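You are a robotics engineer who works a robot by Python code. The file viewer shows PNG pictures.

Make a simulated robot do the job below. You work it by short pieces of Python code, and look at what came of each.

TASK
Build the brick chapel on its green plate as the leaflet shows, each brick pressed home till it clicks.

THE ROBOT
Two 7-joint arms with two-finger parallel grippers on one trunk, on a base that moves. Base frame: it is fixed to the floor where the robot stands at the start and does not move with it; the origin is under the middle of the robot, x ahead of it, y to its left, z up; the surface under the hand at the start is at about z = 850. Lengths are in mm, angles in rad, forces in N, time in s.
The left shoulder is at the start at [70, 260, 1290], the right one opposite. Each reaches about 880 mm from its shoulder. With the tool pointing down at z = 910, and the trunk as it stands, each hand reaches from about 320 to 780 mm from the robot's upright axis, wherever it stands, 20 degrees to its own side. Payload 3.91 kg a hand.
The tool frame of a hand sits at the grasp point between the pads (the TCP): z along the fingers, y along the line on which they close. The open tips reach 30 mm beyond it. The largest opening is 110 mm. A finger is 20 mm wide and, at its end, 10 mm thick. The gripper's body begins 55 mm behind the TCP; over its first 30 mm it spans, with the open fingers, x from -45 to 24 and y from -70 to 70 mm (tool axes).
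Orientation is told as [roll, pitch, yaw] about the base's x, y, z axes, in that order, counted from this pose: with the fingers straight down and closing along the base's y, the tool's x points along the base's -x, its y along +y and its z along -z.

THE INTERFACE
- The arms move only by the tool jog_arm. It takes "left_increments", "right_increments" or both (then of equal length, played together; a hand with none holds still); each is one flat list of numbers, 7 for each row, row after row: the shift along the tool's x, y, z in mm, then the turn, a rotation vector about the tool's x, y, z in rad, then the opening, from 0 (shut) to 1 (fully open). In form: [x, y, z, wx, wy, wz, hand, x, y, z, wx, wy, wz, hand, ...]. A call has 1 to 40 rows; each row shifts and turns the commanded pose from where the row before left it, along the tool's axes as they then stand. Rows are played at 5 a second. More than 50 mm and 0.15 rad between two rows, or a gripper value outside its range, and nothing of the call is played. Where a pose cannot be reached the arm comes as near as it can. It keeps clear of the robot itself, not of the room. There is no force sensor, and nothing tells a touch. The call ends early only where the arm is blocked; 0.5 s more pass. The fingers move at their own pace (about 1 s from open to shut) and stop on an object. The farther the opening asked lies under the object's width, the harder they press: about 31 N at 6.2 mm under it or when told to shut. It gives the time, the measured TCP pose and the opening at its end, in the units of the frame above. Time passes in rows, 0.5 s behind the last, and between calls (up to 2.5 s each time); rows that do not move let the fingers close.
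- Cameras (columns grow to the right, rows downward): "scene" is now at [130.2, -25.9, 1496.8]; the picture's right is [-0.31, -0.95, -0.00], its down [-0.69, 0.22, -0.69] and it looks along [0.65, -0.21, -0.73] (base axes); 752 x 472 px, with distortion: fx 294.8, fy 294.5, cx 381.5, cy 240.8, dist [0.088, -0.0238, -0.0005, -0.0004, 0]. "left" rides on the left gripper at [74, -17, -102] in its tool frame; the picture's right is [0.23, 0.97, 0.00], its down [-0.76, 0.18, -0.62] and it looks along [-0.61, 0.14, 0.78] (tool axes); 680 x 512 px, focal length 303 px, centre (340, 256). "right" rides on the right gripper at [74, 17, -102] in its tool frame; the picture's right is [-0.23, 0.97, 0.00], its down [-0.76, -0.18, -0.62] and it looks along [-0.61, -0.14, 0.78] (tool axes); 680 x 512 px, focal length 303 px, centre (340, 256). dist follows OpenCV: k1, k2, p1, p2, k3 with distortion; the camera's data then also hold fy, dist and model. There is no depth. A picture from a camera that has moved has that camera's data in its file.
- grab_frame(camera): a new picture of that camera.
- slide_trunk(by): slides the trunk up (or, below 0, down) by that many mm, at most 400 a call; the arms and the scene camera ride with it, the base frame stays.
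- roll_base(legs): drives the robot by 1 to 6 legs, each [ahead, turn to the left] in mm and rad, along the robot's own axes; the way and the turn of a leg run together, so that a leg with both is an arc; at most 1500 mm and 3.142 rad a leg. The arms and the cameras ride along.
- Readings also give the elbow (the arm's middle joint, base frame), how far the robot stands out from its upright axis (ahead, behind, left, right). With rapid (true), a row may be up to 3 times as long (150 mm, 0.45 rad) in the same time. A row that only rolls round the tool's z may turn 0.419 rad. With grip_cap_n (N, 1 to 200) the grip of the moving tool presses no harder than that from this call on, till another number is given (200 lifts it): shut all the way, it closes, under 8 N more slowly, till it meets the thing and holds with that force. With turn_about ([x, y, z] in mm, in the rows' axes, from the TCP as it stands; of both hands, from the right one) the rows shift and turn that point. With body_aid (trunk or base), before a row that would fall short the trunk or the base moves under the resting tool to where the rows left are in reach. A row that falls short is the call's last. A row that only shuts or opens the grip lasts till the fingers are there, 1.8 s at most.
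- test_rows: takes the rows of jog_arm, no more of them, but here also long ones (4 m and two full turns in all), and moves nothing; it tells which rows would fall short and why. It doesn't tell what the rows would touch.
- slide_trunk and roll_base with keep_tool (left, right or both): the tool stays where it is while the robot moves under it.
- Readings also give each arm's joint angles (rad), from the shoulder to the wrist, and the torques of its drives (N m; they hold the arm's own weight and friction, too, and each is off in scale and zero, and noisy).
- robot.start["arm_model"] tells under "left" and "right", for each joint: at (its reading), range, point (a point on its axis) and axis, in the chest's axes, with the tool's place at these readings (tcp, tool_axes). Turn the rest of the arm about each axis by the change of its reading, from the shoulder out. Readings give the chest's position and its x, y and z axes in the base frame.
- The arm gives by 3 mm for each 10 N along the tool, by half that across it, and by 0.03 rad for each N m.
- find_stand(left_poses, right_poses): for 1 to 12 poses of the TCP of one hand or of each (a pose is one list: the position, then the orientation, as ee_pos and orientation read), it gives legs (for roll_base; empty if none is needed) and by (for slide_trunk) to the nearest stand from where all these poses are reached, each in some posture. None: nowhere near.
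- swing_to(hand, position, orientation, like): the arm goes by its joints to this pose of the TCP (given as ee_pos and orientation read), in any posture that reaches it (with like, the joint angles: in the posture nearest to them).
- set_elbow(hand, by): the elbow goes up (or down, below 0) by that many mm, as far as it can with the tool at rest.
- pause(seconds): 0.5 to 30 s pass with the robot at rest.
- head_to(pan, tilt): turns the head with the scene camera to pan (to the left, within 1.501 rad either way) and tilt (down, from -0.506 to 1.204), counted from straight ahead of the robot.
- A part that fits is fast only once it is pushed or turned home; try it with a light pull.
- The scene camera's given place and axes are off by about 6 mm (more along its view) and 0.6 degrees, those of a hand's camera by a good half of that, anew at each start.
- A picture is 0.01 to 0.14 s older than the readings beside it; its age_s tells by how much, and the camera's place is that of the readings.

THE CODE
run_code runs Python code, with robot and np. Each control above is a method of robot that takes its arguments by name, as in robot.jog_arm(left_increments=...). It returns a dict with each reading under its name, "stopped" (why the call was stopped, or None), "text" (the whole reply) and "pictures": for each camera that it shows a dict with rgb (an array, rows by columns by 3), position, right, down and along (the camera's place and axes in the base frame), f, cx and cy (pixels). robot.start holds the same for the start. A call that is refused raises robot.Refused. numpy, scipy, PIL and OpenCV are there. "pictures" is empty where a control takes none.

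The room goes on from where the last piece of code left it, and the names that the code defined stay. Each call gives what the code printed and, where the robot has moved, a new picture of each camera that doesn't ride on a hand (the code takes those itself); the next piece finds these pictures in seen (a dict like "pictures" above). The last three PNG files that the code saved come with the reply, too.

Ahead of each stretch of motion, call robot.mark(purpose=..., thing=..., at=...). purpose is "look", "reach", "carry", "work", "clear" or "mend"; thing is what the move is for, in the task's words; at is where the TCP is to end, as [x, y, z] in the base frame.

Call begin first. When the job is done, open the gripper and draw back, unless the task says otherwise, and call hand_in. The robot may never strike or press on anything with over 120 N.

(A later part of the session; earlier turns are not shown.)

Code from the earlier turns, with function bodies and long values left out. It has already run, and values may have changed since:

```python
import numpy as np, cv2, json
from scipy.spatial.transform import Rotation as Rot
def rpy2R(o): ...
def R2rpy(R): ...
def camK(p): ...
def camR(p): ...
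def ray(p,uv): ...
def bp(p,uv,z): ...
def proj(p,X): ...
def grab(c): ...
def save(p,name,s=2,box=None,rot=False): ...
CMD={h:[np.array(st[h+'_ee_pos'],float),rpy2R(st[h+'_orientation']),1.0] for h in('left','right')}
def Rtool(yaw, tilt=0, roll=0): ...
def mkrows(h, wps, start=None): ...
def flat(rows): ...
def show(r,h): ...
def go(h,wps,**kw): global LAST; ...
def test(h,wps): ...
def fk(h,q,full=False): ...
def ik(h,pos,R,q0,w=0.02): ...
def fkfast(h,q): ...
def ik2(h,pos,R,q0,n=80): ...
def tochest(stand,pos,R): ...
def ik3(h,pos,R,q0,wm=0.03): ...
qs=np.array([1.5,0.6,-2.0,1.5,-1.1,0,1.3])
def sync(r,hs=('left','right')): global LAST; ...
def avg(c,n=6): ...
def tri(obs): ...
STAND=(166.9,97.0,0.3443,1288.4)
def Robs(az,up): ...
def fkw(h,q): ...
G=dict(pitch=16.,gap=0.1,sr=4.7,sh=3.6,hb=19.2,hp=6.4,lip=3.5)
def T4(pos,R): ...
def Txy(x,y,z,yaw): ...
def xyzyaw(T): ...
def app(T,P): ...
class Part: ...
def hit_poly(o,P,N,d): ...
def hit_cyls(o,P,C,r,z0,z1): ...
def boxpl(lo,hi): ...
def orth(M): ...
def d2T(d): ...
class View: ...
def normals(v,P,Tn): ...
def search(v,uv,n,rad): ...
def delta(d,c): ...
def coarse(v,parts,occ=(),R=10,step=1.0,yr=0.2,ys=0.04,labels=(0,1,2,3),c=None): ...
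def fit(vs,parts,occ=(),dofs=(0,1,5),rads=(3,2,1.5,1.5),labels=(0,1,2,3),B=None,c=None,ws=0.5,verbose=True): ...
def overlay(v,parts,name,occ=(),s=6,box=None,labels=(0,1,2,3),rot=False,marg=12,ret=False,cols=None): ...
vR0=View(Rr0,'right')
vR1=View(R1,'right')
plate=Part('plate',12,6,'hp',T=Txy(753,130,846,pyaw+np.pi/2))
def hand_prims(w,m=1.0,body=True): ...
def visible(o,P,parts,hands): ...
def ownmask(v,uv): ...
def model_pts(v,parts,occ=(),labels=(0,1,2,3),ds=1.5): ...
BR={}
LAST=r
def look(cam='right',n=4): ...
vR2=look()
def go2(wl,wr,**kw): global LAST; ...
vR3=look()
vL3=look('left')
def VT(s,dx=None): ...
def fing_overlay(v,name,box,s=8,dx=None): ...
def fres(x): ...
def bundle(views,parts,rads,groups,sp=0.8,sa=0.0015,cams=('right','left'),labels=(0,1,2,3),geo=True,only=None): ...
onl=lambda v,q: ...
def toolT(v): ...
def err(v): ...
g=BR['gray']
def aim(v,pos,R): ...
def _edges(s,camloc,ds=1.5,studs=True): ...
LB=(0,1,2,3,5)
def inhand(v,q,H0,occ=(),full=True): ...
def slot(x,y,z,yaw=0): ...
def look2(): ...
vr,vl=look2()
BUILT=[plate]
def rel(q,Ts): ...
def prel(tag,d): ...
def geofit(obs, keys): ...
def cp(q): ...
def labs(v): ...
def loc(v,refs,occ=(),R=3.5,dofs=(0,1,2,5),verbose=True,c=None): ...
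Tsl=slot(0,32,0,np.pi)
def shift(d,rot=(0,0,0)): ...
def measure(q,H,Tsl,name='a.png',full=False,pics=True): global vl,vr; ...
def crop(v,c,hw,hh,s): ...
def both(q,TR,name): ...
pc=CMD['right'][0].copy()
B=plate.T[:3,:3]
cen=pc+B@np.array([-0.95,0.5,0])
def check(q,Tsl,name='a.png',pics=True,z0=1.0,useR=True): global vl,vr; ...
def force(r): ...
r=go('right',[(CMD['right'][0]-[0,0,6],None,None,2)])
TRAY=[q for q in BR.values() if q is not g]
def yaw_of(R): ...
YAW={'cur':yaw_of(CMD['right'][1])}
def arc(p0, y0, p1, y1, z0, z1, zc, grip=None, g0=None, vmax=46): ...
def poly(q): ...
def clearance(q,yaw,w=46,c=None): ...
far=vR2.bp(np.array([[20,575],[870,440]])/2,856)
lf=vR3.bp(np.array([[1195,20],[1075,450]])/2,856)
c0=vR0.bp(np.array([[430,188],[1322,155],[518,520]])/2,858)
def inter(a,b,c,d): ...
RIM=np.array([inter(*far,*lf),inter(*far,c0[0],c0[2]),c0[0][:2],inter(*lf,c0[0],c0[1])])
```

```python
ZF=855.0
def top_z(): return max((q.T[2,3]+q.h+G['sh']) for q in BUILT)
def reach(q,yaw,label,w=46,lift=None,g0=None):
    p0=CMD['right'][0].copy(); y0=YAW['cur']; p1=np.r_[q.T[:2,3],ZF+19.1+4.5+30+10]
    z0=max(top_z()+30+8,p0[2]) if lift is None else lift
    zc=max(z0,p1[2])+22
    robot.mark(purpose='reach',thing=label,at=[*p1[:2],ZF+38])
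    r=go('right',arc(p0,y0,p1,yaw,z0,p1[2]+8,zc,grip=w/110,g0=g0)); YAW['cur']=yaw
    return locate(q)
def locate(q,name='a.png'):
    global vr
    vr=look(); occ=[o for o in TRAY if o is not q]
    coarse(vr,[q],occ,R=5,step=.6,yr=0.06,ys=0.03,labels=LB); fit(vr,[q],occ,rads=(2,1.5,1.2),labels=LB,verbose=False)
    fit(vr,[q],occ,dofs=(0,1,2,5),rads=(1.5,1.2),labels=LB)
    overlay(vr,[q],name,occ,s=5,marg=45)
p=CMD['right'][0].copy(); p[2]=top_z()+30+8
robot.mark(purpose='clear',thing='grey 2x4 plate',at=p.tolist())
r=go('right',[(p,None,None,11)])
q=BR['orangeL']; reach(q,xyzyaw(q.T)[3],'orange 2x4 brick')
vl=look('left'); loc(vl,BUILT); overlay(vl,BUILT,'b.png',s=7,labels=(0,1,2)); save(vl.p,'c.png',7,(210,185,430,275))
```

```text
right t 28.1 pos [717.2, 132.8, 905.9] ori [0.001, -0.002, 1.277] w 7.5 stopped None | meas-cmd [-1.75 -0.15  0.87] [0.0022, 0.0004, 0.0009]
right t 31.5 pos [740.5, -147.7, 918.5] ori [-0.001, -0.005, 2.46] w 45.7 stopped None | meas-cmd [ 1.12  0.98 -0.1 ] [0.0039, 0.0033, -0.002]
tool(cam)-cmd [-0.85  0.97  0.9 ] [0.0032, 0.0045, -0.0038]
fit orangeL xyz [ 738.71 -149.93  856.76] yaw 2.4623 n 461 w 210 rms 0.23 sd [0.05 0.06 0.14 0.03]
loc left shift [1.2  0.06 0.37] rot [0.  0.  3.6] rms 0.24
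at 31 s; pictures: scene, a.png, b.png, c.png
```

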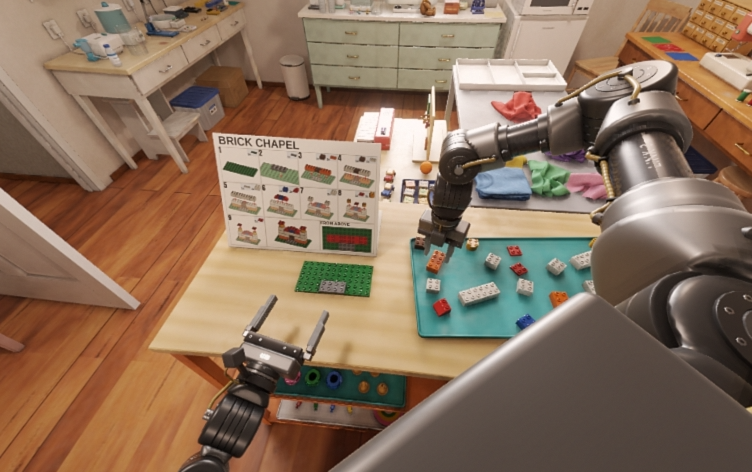

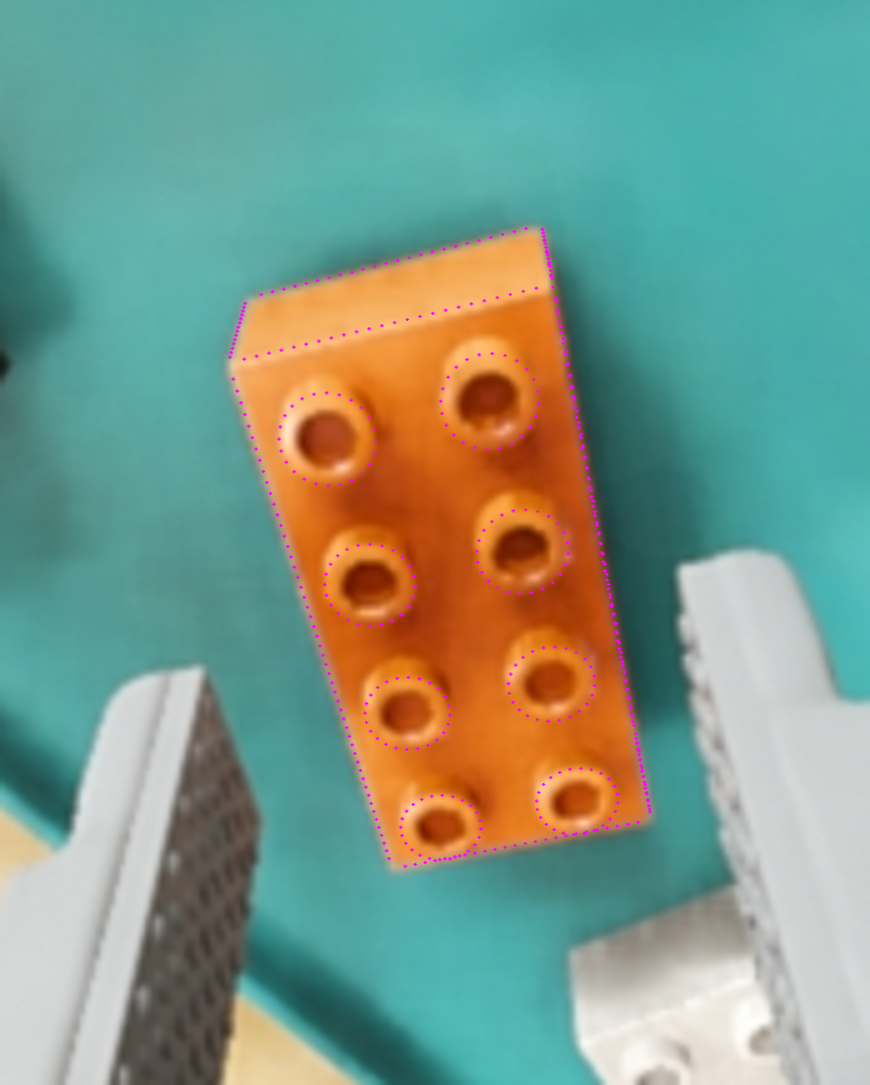

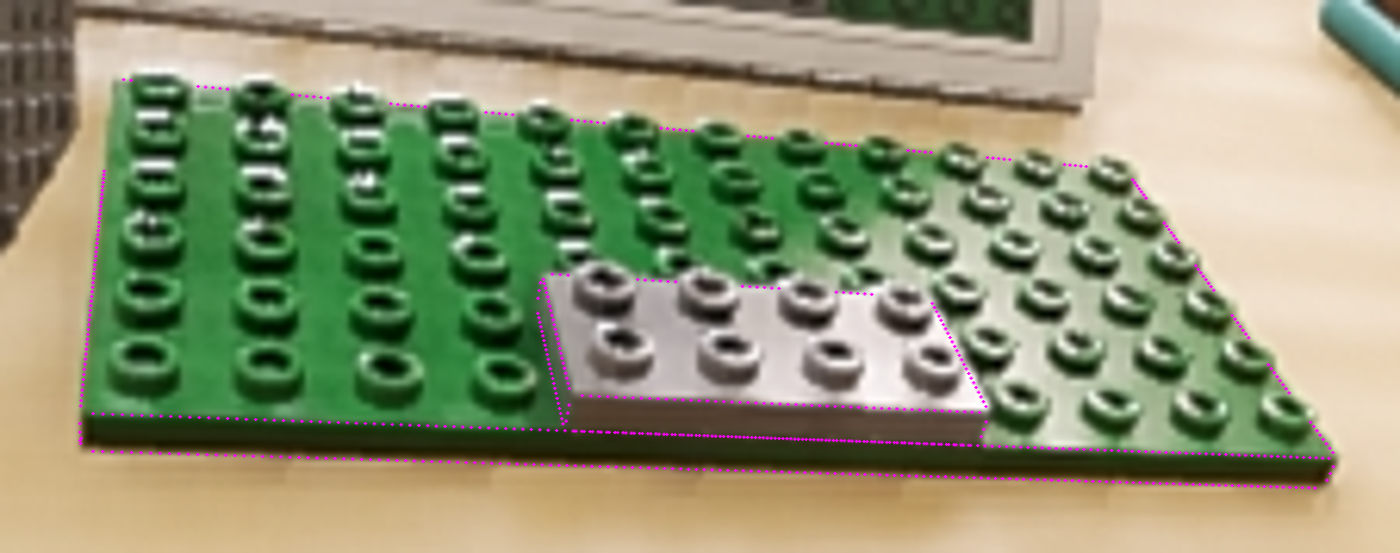

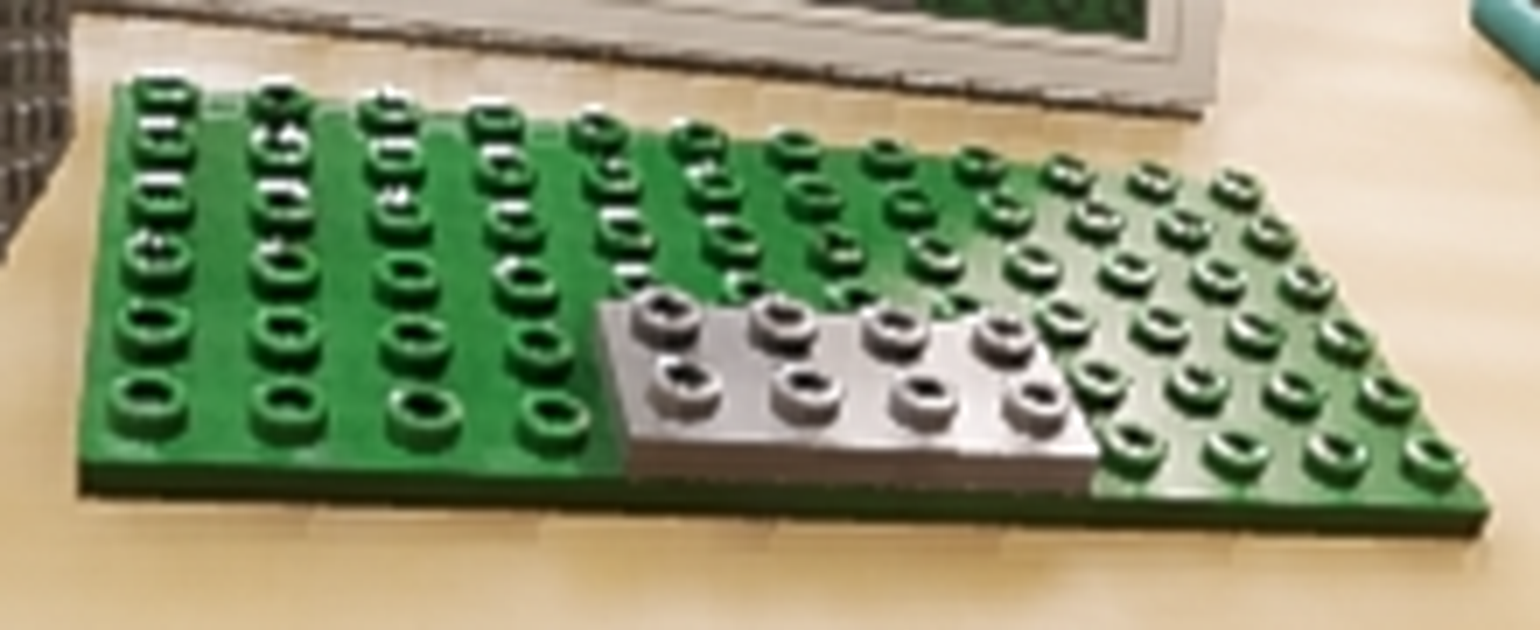

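```python
FF=np.array([-1.2,1.8,0.6])
HF=np.diag([1,-1,-1.])
def near_yaw(y,per,ref): return y+per*np.round((ref-y)/per)
def grasp(q,label,tip=8.,per=None,dxt=0.,v=None):
    global vr
    v=vr if v is None else v
    per=per or (np.pi if (q.nx>2 or q.kind=='slope') else np.pi/2)
    y=near_yaw(xyzyaw(q.T)[3],per,YAW['cur']); Rg=Rtool(y)
    tgt=q.T[:3,3]+[0,0,30+tip]-Rg@np.array([dxt,-0.5,0])
    p,R=aim(v,tgt,Rg); p0=CMD['right'][0]
    robot.mark(purpose='reach',thing=label,at=tgt.tolist())
    r=go('right',[(np.r_[p[:2],p[2]+0.55*(p0[2]-p[2])],R,None,14),(p+[0,0,4],R,None,12),(p,R,None,6),(None,None,0.0,6,1)]); YAW['cur']=y
    H0=np.linalg.inv(T4(tgt,Rg))@q.T
    if q.kind!='slope': H0[:3,:3]=HF
    else: H0[:3,:3]=np.round(H0[:3,:3])
    vr=look(); TRAY.remove(q) if q in TRAY else None
    return inhand(vr,q,H0,TRAY,False)
def slot_for(H,x,y,z,hy):
    # slot pose whose brick yaw matches hand yaw hy
    Rb=Rtool(hy)@np.round(H[:3,:3]); yb=np.arctan2(Rb[1,0],Rb[0,0])-xyzyaw(plate.T)[3]
    return slot(x,y,z,np.round(yb/(np.pi/2))*np.pi/2)
def carry(q,H,Tsl,hy,label,off=(0,0,12),zpass=None):
    Tt=Tsl@np.linalg.inv(H); pt=Tt[:3,3]; y1=near_yaw(yaw_of(Tt[:3,:3]),2*np.pi,hy)
    p1=pt+plate.T[:3,:3]@np.array(off,float)-FF; p0=CMD['right'][0].copy(); hz=H[2,3]
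    z0=ZF+19.1+4.5+hz+8; z1=max((top_z() if zpass is None else zpass)+hz+8,p1[2]+10); zc=max(z0,z1)+16
    robot.mark(purpose='carry',thing=label,at=pt.tolist())
    w=arc(p0,YAW['cur'],p1,y1,z0,z1,zc); w[-1]=(p1,Rot.from_rotvec(-FR).as_matrix()@w[-1][1],None,12)
    r=go('right',w); YAW['cur']=y1
    return r
FR=np.array([0.002,0.0,0.0])
q=BR['orangeL']; H=grasp(q,'orange 2x4 brick',8.)
assert 29<LAST['right_grip_width']<33
hy=xyzyaw(plate.T)[3]; Tsl=slot_for(H,48,0,0,hy)
carry(q,H,Tsl,hy,'orange 2x4 brick',(0,-1,12))
dR,dL,H=measure(q,H,Tsl)
```

```text
right t 33.3 pos [740.3, -152.0, 892.8] ori [0.004, 0.004, 2.466] w 30.5 stopped None | meas-cmd [ 1.05 -0.72 -1.05] [-0.0025, 0.0039, -0.0001]
tool(cam)-cmd [ 0.38  0.06 -1.52] [-0.0034, 0.0007, 0.0011]
in hand [-0.55  0.45 38.42] rot [0.0, 0.0, -0.0013] rms 0.26
right t 37.0 pos [765.9, 167.5, 904.9] ori [-0.005, 0.001, 1.278] w 30.5 stopped None | meas-cmd [ 1.1  -1.31 -1.26] [-0.0004, -0.0045, 0.0033]
tool(cam)-cmd [-0.61 -0.39 -1.22] [-0.0017, -0.0021, 0.0012]
loc right shift [-0.35 -2.27 -0.54] rot [ 0.5 10.3  0.6] rms 0.24
in hand [-0.41  0.65 38.27] rot [0.0, -0.0, -0.0026] rms 0.24
R d(left,front,up) 0.05 -1.65 11.01  rot mrad -13.2 0.4 1.8
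loc left shift [1.12 0.14 0.06] rot [0.  0.  0.8] rms 0.24
L d(left,front,up) 0.47 -1.65 11.62  rot mrad -13.2 0.4 1.8
at 37 s; pictures: scene, a.png
```

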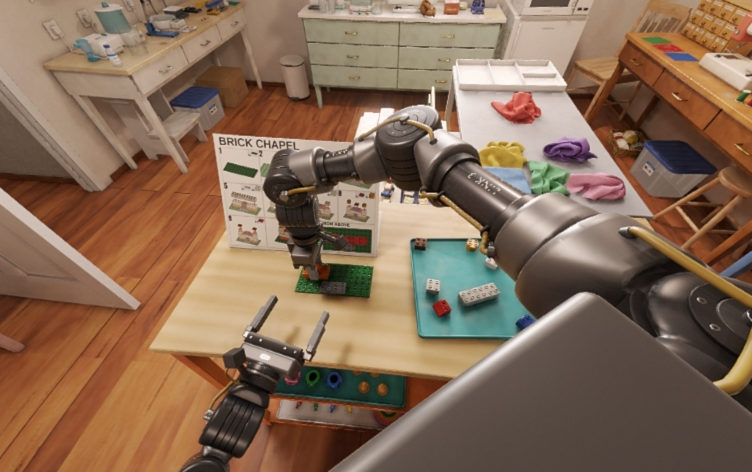

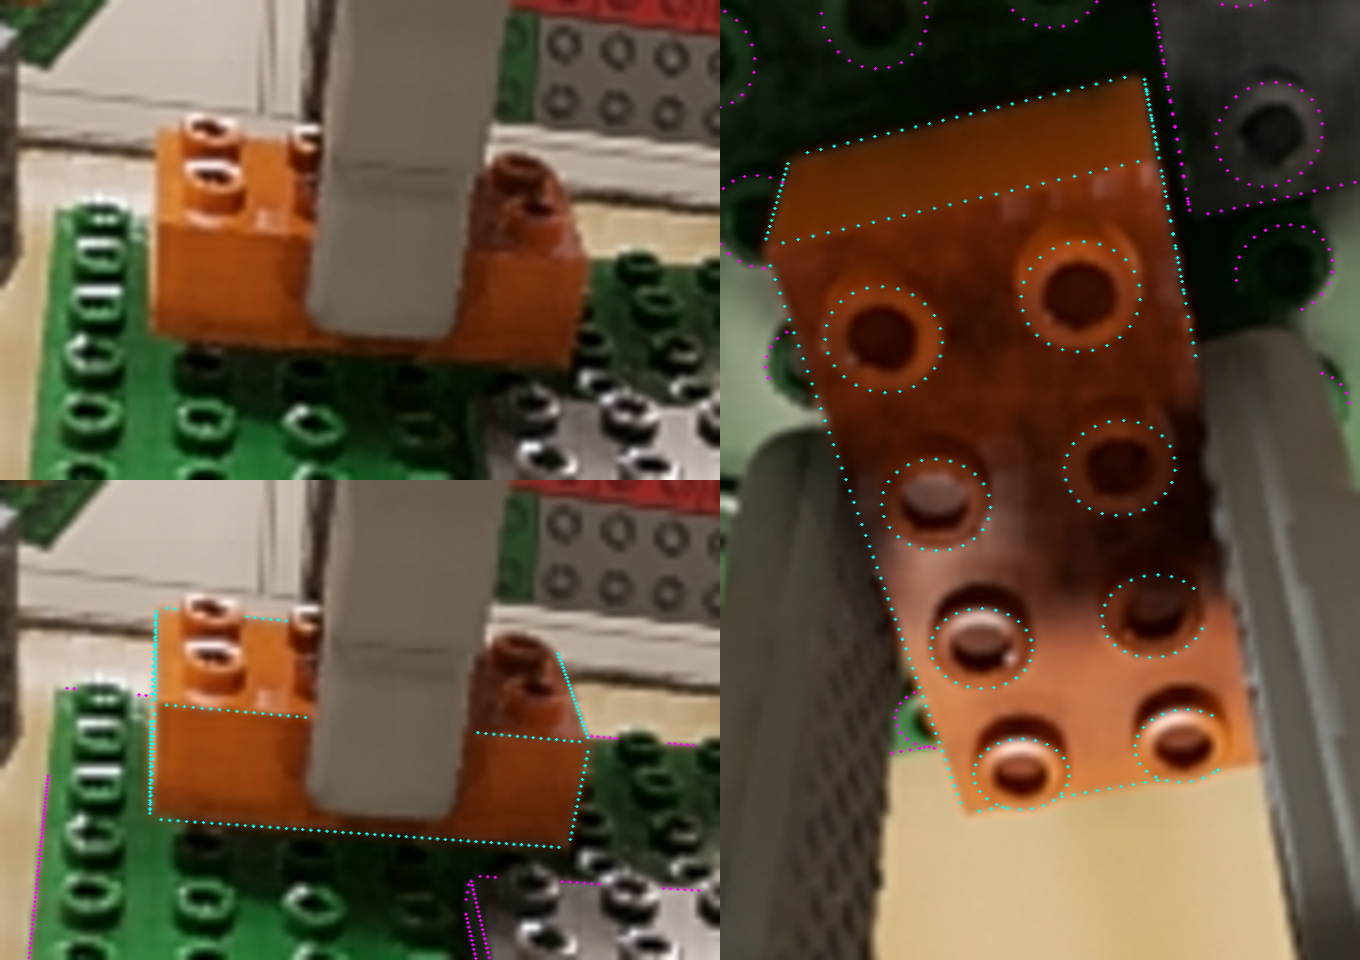

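```python
def est(dR,dL): return np.array([0.65*dR[0]+0.35*dL[0],dR[1],0.5*(dR[2]+dL[2])])
def settle(q,H,Tsl,dR,dL,pre=(0,0),zmid=6.5,zend=2.3):
    d=est(dR,dL)
    p1,R=shift([-d[0]+pre[0],-d[1]+pre[1],zmid-d[2]],[0,0,-dR[5]]); p2,_=shift([-d[0],-d[1],zmid-1.2-d[2]]); p3,_=shift([-d[0],-d[1],zend-d[2]])
    r=go('right',[(p1,R,None,4),(p2,R,None,4),(p3,R,None,1.6)])
    print(r['right_joint torques'])
    return measure(q,H,Tsl)
dR,dL,H=settle(q,H,Tsl,dR,dL,pre=(0,-0.4))
```

```text
right t 38.1 pos [763.8, 168.3, 898.2] ori [-0.001, 0.001, 1.275] w 30.5 stopped None | meas-cmd [ 0.64 -0.8   1.06] [0.0008, -0.0007, 0.002]
[22.28, -0.3, 6.19, -1.15, 0.16, -0.25, 0.17]
tool(cam)-cmd [-0.76  0.29  1.07] [-0.0011, -0.0005, 0.0032]
loc right shift [-0.23 -1.81 -0.11] rot [1.5 9.2 3.5] rms 0.23
in hand [-0.27  0.61 38.04] rot [0.0, -0.0, -0.0018] rms 0.28
R d(left,front,up) -0.12 0.13 4.01  rot mrad -10.7 1.6 -1.6
loc left shift [1.33 0.11 0.06] rot [0.  0.  3.4] rms 0.25
L d(left,front,up) 0.55 0.13 4.09  rot mrad -10.7 1.6 -1.6
at 38 s; pictures: scene, a.png
```

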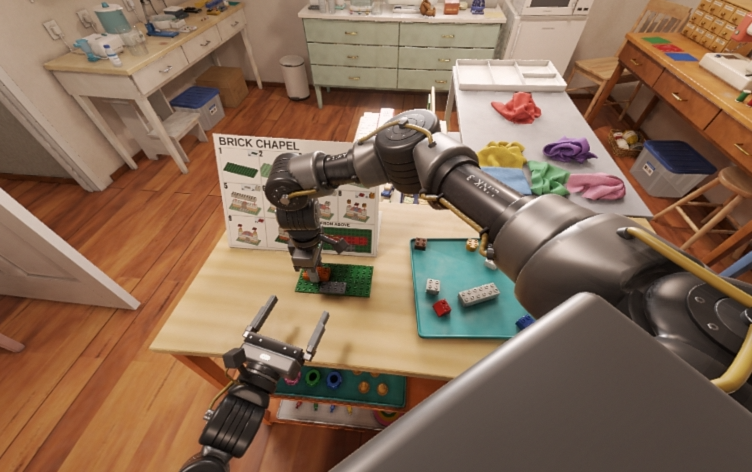

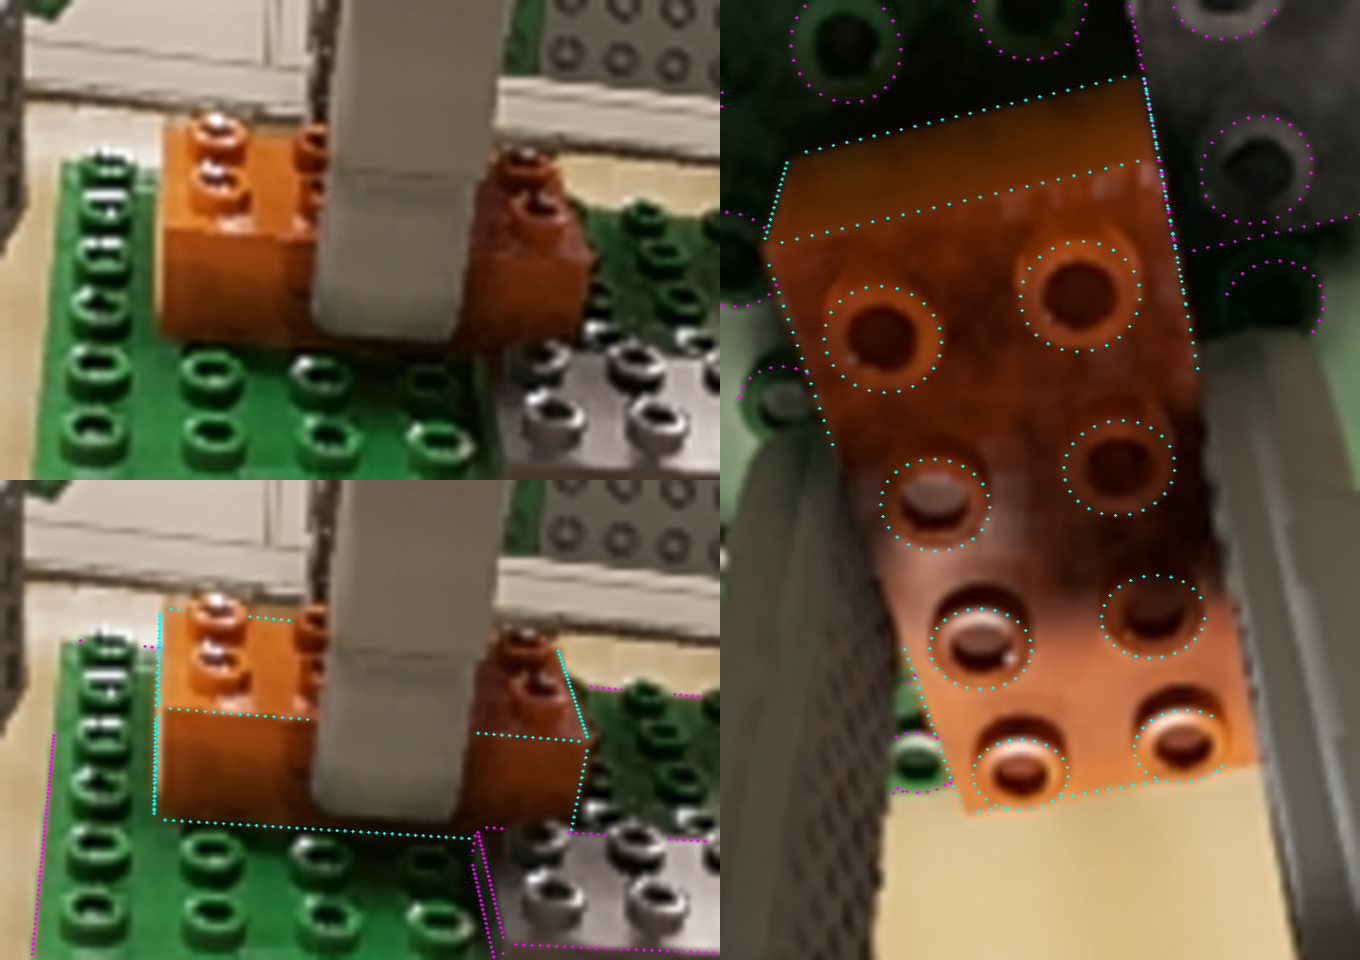

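```python
def zseat(Tsl,H): return (Tsl@np.linalg.inv(H))[2,3]
def press(q,H,Tsl,label,over,d=None):
    p=CMD['right'][0].copy()
    if d is not None: p=shift([-d[0],-d[1],0])[0]
    p[2]=zseat(Tsl,H)-over
    robot.mark(purpose='work',thing=label,at=[*p[:2],zseat(Tsl,H)])
    r=go('right',[(p,None,None,3.0)]); print(r['right_joint torques'],force(r)[:3])
    return measure(q,H,Tsl)
H1=H.copy()
dR,dL,H=press(q,H,Tsl,'orange 2x4 brick',13.)
```

```text
right t 39.6 pos [762.7, 169.1, 894.3] ori [-0.006, 0.002, 1.278] w 30.5 stopped None | meas-cmd [-0.46 -0.   12.92] [-0.0017, -0.0052, 0.0051]
[9.62, -1.5, 2.12, 0.05, 1.21, -0.15, 0.23] [ 0.52 -0.01  0.22]
tool(cam)-cmd [-0.35  0.51 13.24] [-0.0012, -0.0058, 0.0037]
loc right shift [ 0.37 -1.71 -0.06] rot [1.3 9.1 4.3] rms 0.24
in hand [-0.26  0.57 37.99] rot [0.0, 0.0, -0.0008] rms 0.26
R d(left,front,up) -0.01 0.03 0.42  rot mrad -15.6 -0.0 -3.0
loc left shift [ 0.87 -0.54 -0.41] rot [ 0.   0.  -0.1] rms 0.26
L d(left,front,up) -0.07 0.03 0.61  rot mrad -15.6 -0.0 -3.0
at 40 s; pictures: scene, a.png
```

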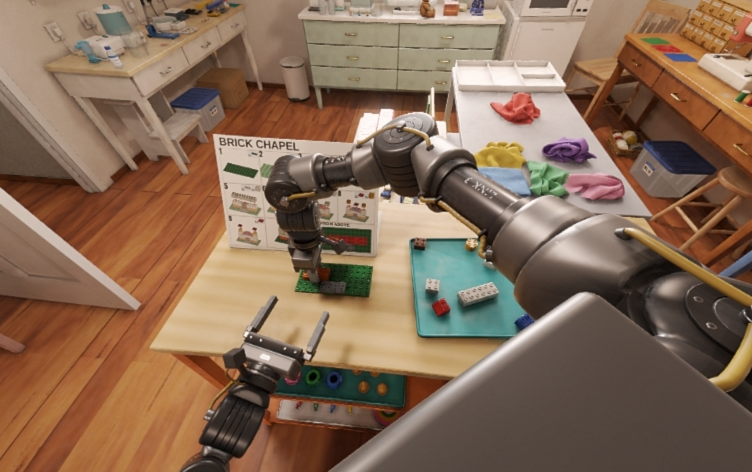

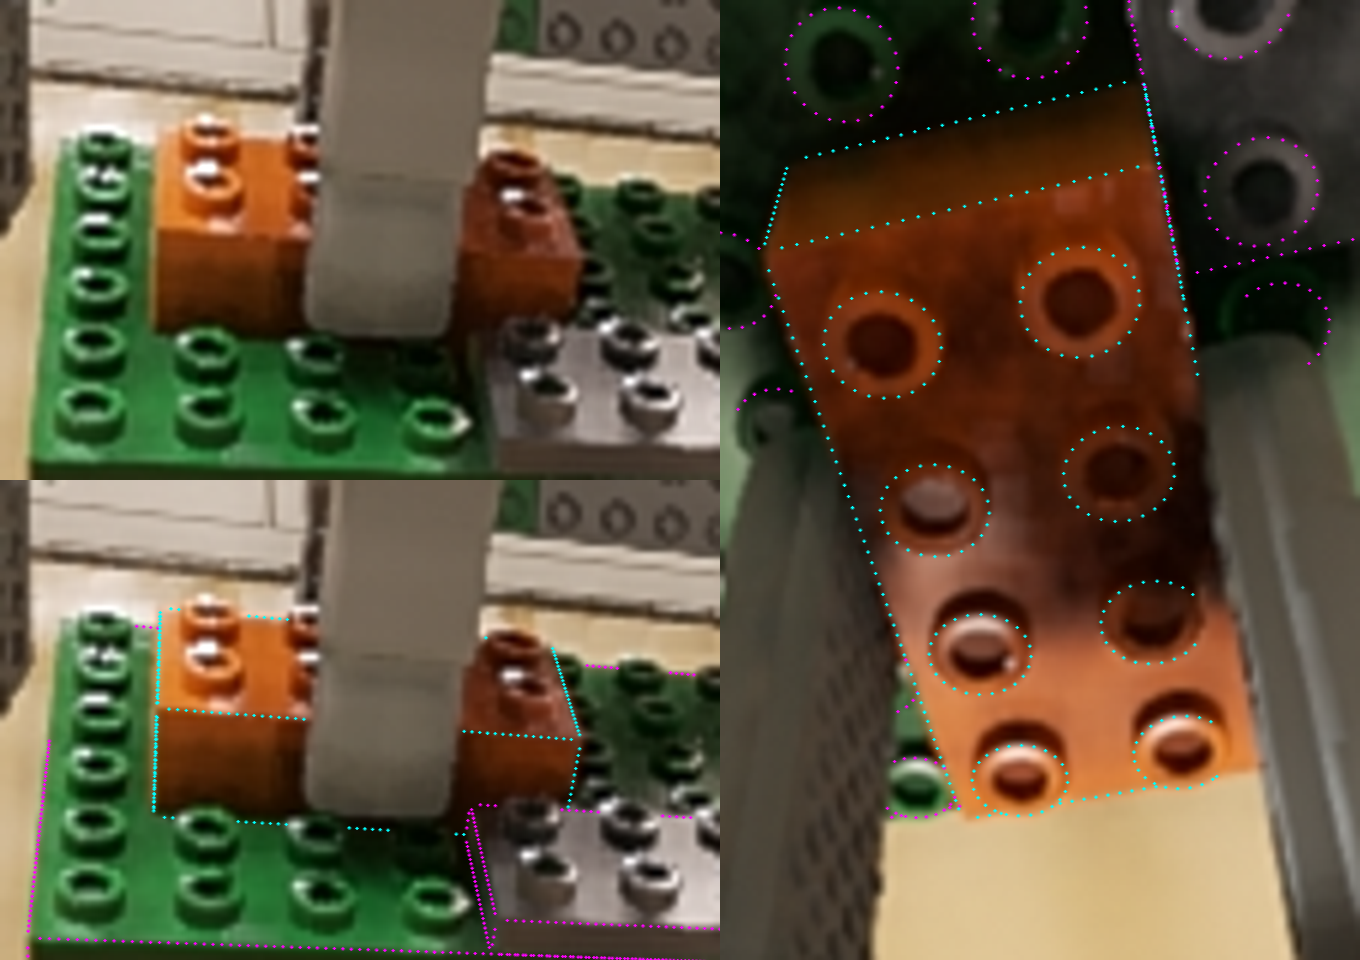

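```python
def pull(q,H,Tsl,up=3.0):
    p=CMD['right'][0].copy(); p[2]=zseat(Tsl,H)+up
    r=go('right',[(p,None,None,6.0)]); print(r['right_joint torques'])
    return measure(q,H,Tsl)
dR,dL,H=pull(q,H,Tsl,3.0)
save(vl.p,'b.png',7,(210,175,430,275))
```

```text
right t 40.6 pos [763.9, 169.2, 898.4] ori [-0.002, 0.002, 1.277] w 30.5 stopped None | meas-cmd [0.74 0.1  1.08] [-0.0005, -0.0013, 0.004]
[24.75, 0.87, 6.67, -1.0, 0.04, -0.18, 0.2]
tool(cam)-cmd [-1.42  0.11 -0.04] [-0.0009, -0.0018, 0.003]
loc right shift [-0.98 -2.07  2.8 ] rot [ 1.1 13.6  3.3] rms 0.24
in hand [-0.18  0.58 37.79] rot [0.0, 0.0, 0.0002] rms 0.25
R d(left,front,up) -0.08 -0.00 0.49  rot mrad -15.8 -0.7 -3.6
loc left shift [-2.29  1.47  0.35] rot [0.  0.  8.3] rms 0.28
L d(left,front,up) 0.41 -0.00 0.65  rot mrad -15.8 -0.7 -3.6
at 41 s; pictures: scene, a.png, b.png
```

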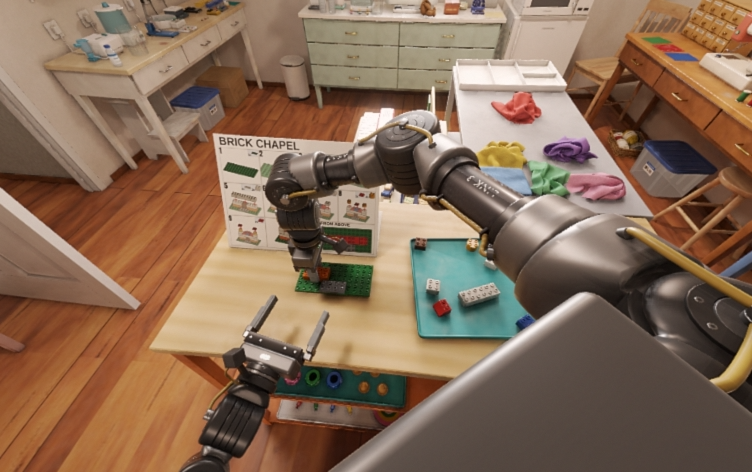

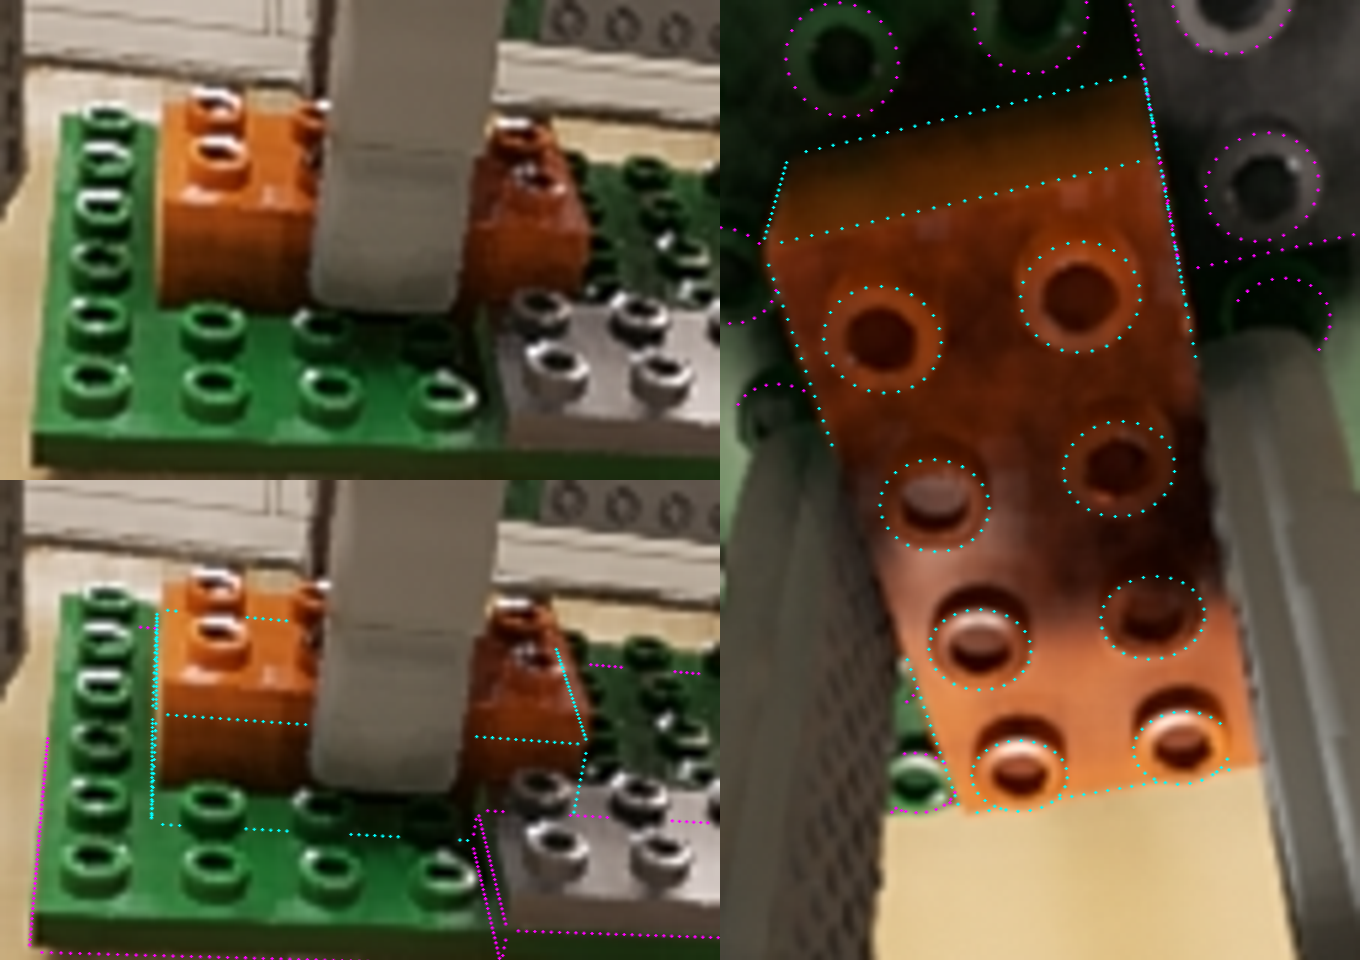

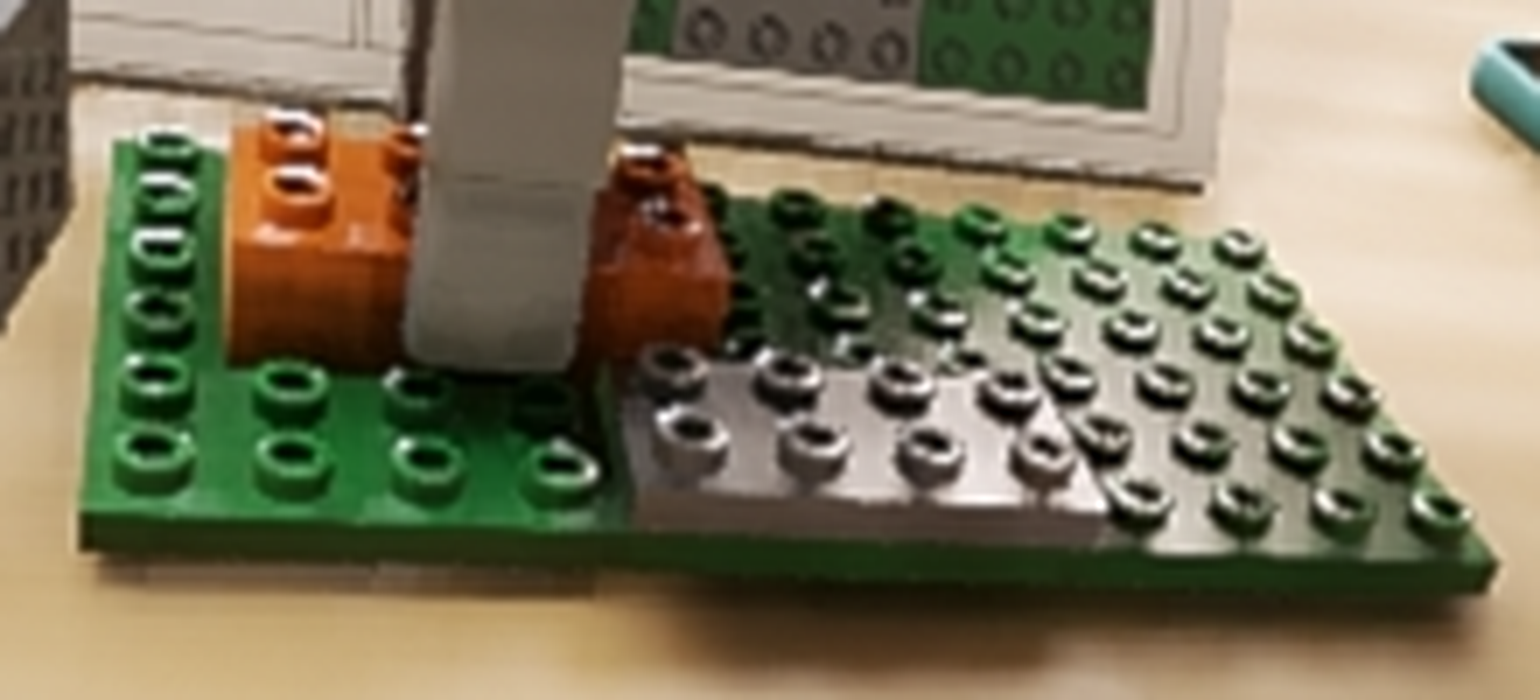

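```python
def release(q,H,Tsl,label,w=46,lat=None):
    p=CMD['right'][0].copy(); p[2]=zseat(Tsl,H)-0.6
    q.T=Tsl.copy(); BUILT.append(q) if q not in BUILT else None
    up=p.copy(); up[2]=top_z()+30+8
    robot.mark(purpose='clear',thing=label,at=up.tolist())
    r=go('right',[(p,None,None,2.0),(None,None,w/110,5,1),(up,None,None,14)])
release(q,H,Tsl,'orange 2x4 brick')
FF=np.array([-0.6,1.8,0.0])
save(vR3.p,'a.png',8,(440,190,600,310)); save(vL3.p,'b.png',12,(410,160,510,235)); save(vR1.p,'c.png',12,(330,105,400,180))
```

```text
right t 42.4 pos [763.5, 169.8, 918.9] ori [-0.004, 0.0, 1.277] w 46.7 stopped None | meas-cmd [0.34 0.7  0.97] [0.0008, -0.0038, 0.004]
at 42 s; pictures: scene, a.png, b.png, c.png
```

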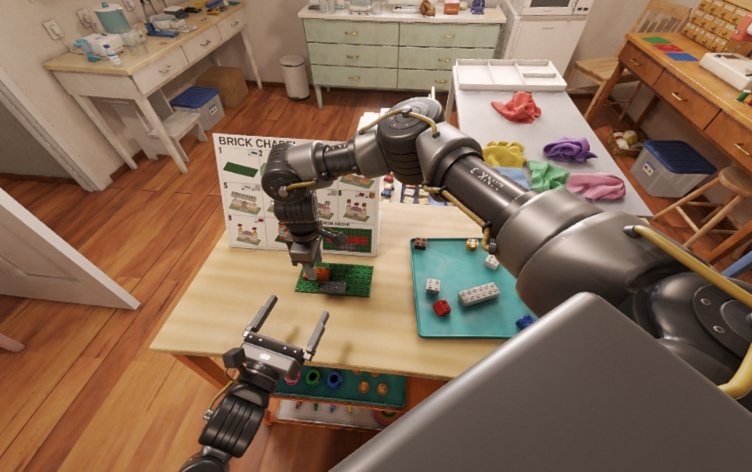

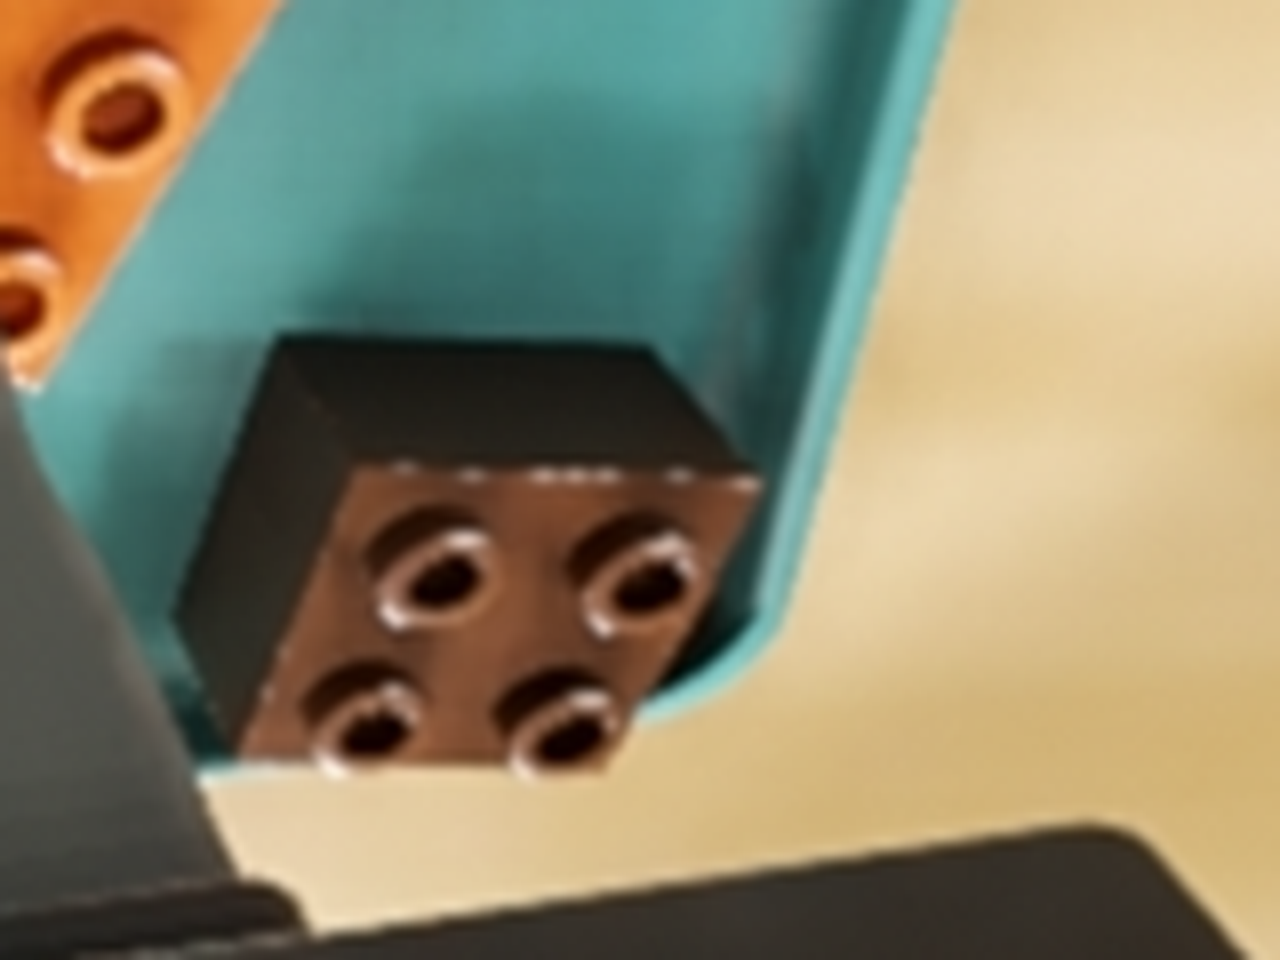

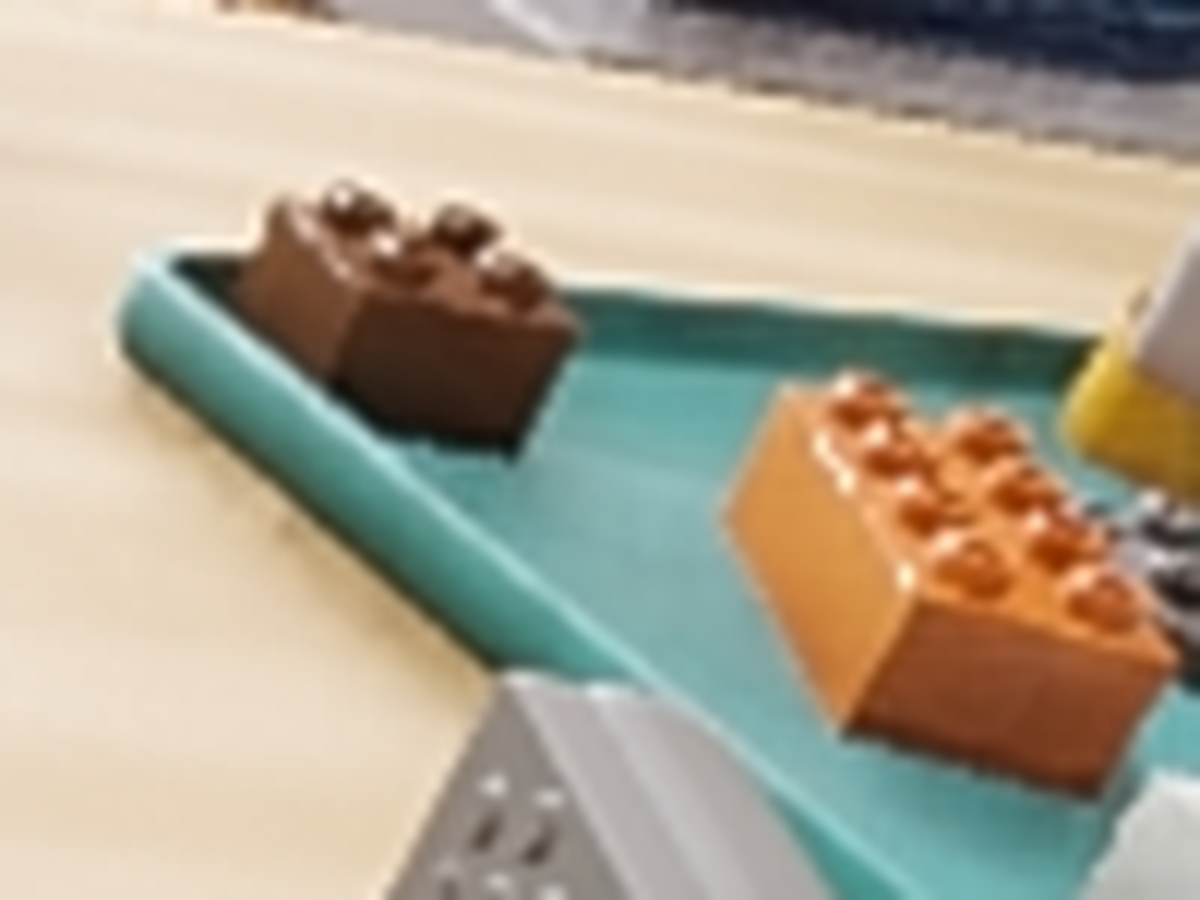

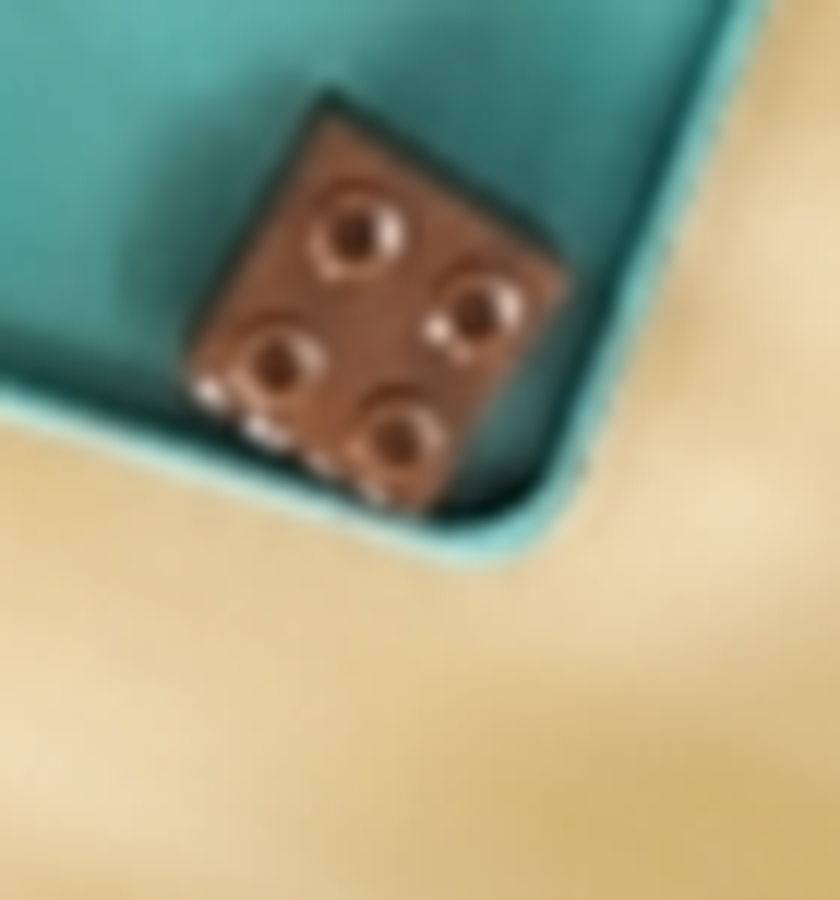

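```python
A=np.array([[935,5],[780,590]])/8+[440,190]; Bq=np.array([[190,300],[880,865]])/12+[410,160]; C=np.array([[745,5],[565,450]])/12+[330,105]
for z in(860,862,864,866,868,870):
    a=vR3.bp(A,z);b=vL3.bp(Bq,z);c=vR1.bp(C,z); d=(a[1]-a[0])[:2]; d/=np.linalg.norm(d); n=np.array([-d[1],d[0]])
    print(z,(b-a[0])[:,:2]@n,(c-a[0])[:,:2]@n, 'brown to rim',((poly(BR['brownL'])-a[0,:2])@n).max())
```

```text
860 [-11.33 -10.23] [-2.57 -3.48] brown to rim -12.633643552586431
862 [-5.79 -4.7 ] [-1.68 -2.59] brown to rim -11.31332322807745
864 [-0.25  0.82] [-0.79 -1.69] brown to rim -9.993002903568495
866 [5.29 6.35] [ 0.1 -0.8] brown to rim -8.672682579059531
868 [10.83 11.88] [0.99 0.09] brown to rim -7.352362254550566
870 [16.37 17.4 ] [1.88 0.99] brown to rim -6.032041930041579
at 42 s; pictures: none, as the robot has not moved
```

```python
q=BR['brownL']; reach(q,xyzyaw(q.T)[3],'brown 2x2 brick')
vl=View(avg('left',4),'left'); vl.fix=vL3.fix.copy(); loc(vl,BUILT); overlay(vl,BUILT,'b.png',s=7,labels=(0,1,2))
```

```text
right t 45.0 pos [812.8, -128.4, 917.5] ori [0.0, 0.0, 1.148] w 46.7 stopped None | meas-cmd [ 1.39 -1.37 -1.1 ] [0.0, 0.0, 0.0011]
tool(cam)-cmd [0.49 0.36 0.99] [0.0006, 0.0033, -0.0004]
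fit brownL xyz [ 811.99 -126.11  855.58] yaw 1.1508 n 271 w 144 rms 0.21 sd [0.06 0.1  0.22 0.06]
loc left shift [ 1.78 -0.13  0.62] rot [0.  0.  1.4] rms 0.25
at 45 s; pictures: scene, a.png, b.png
```

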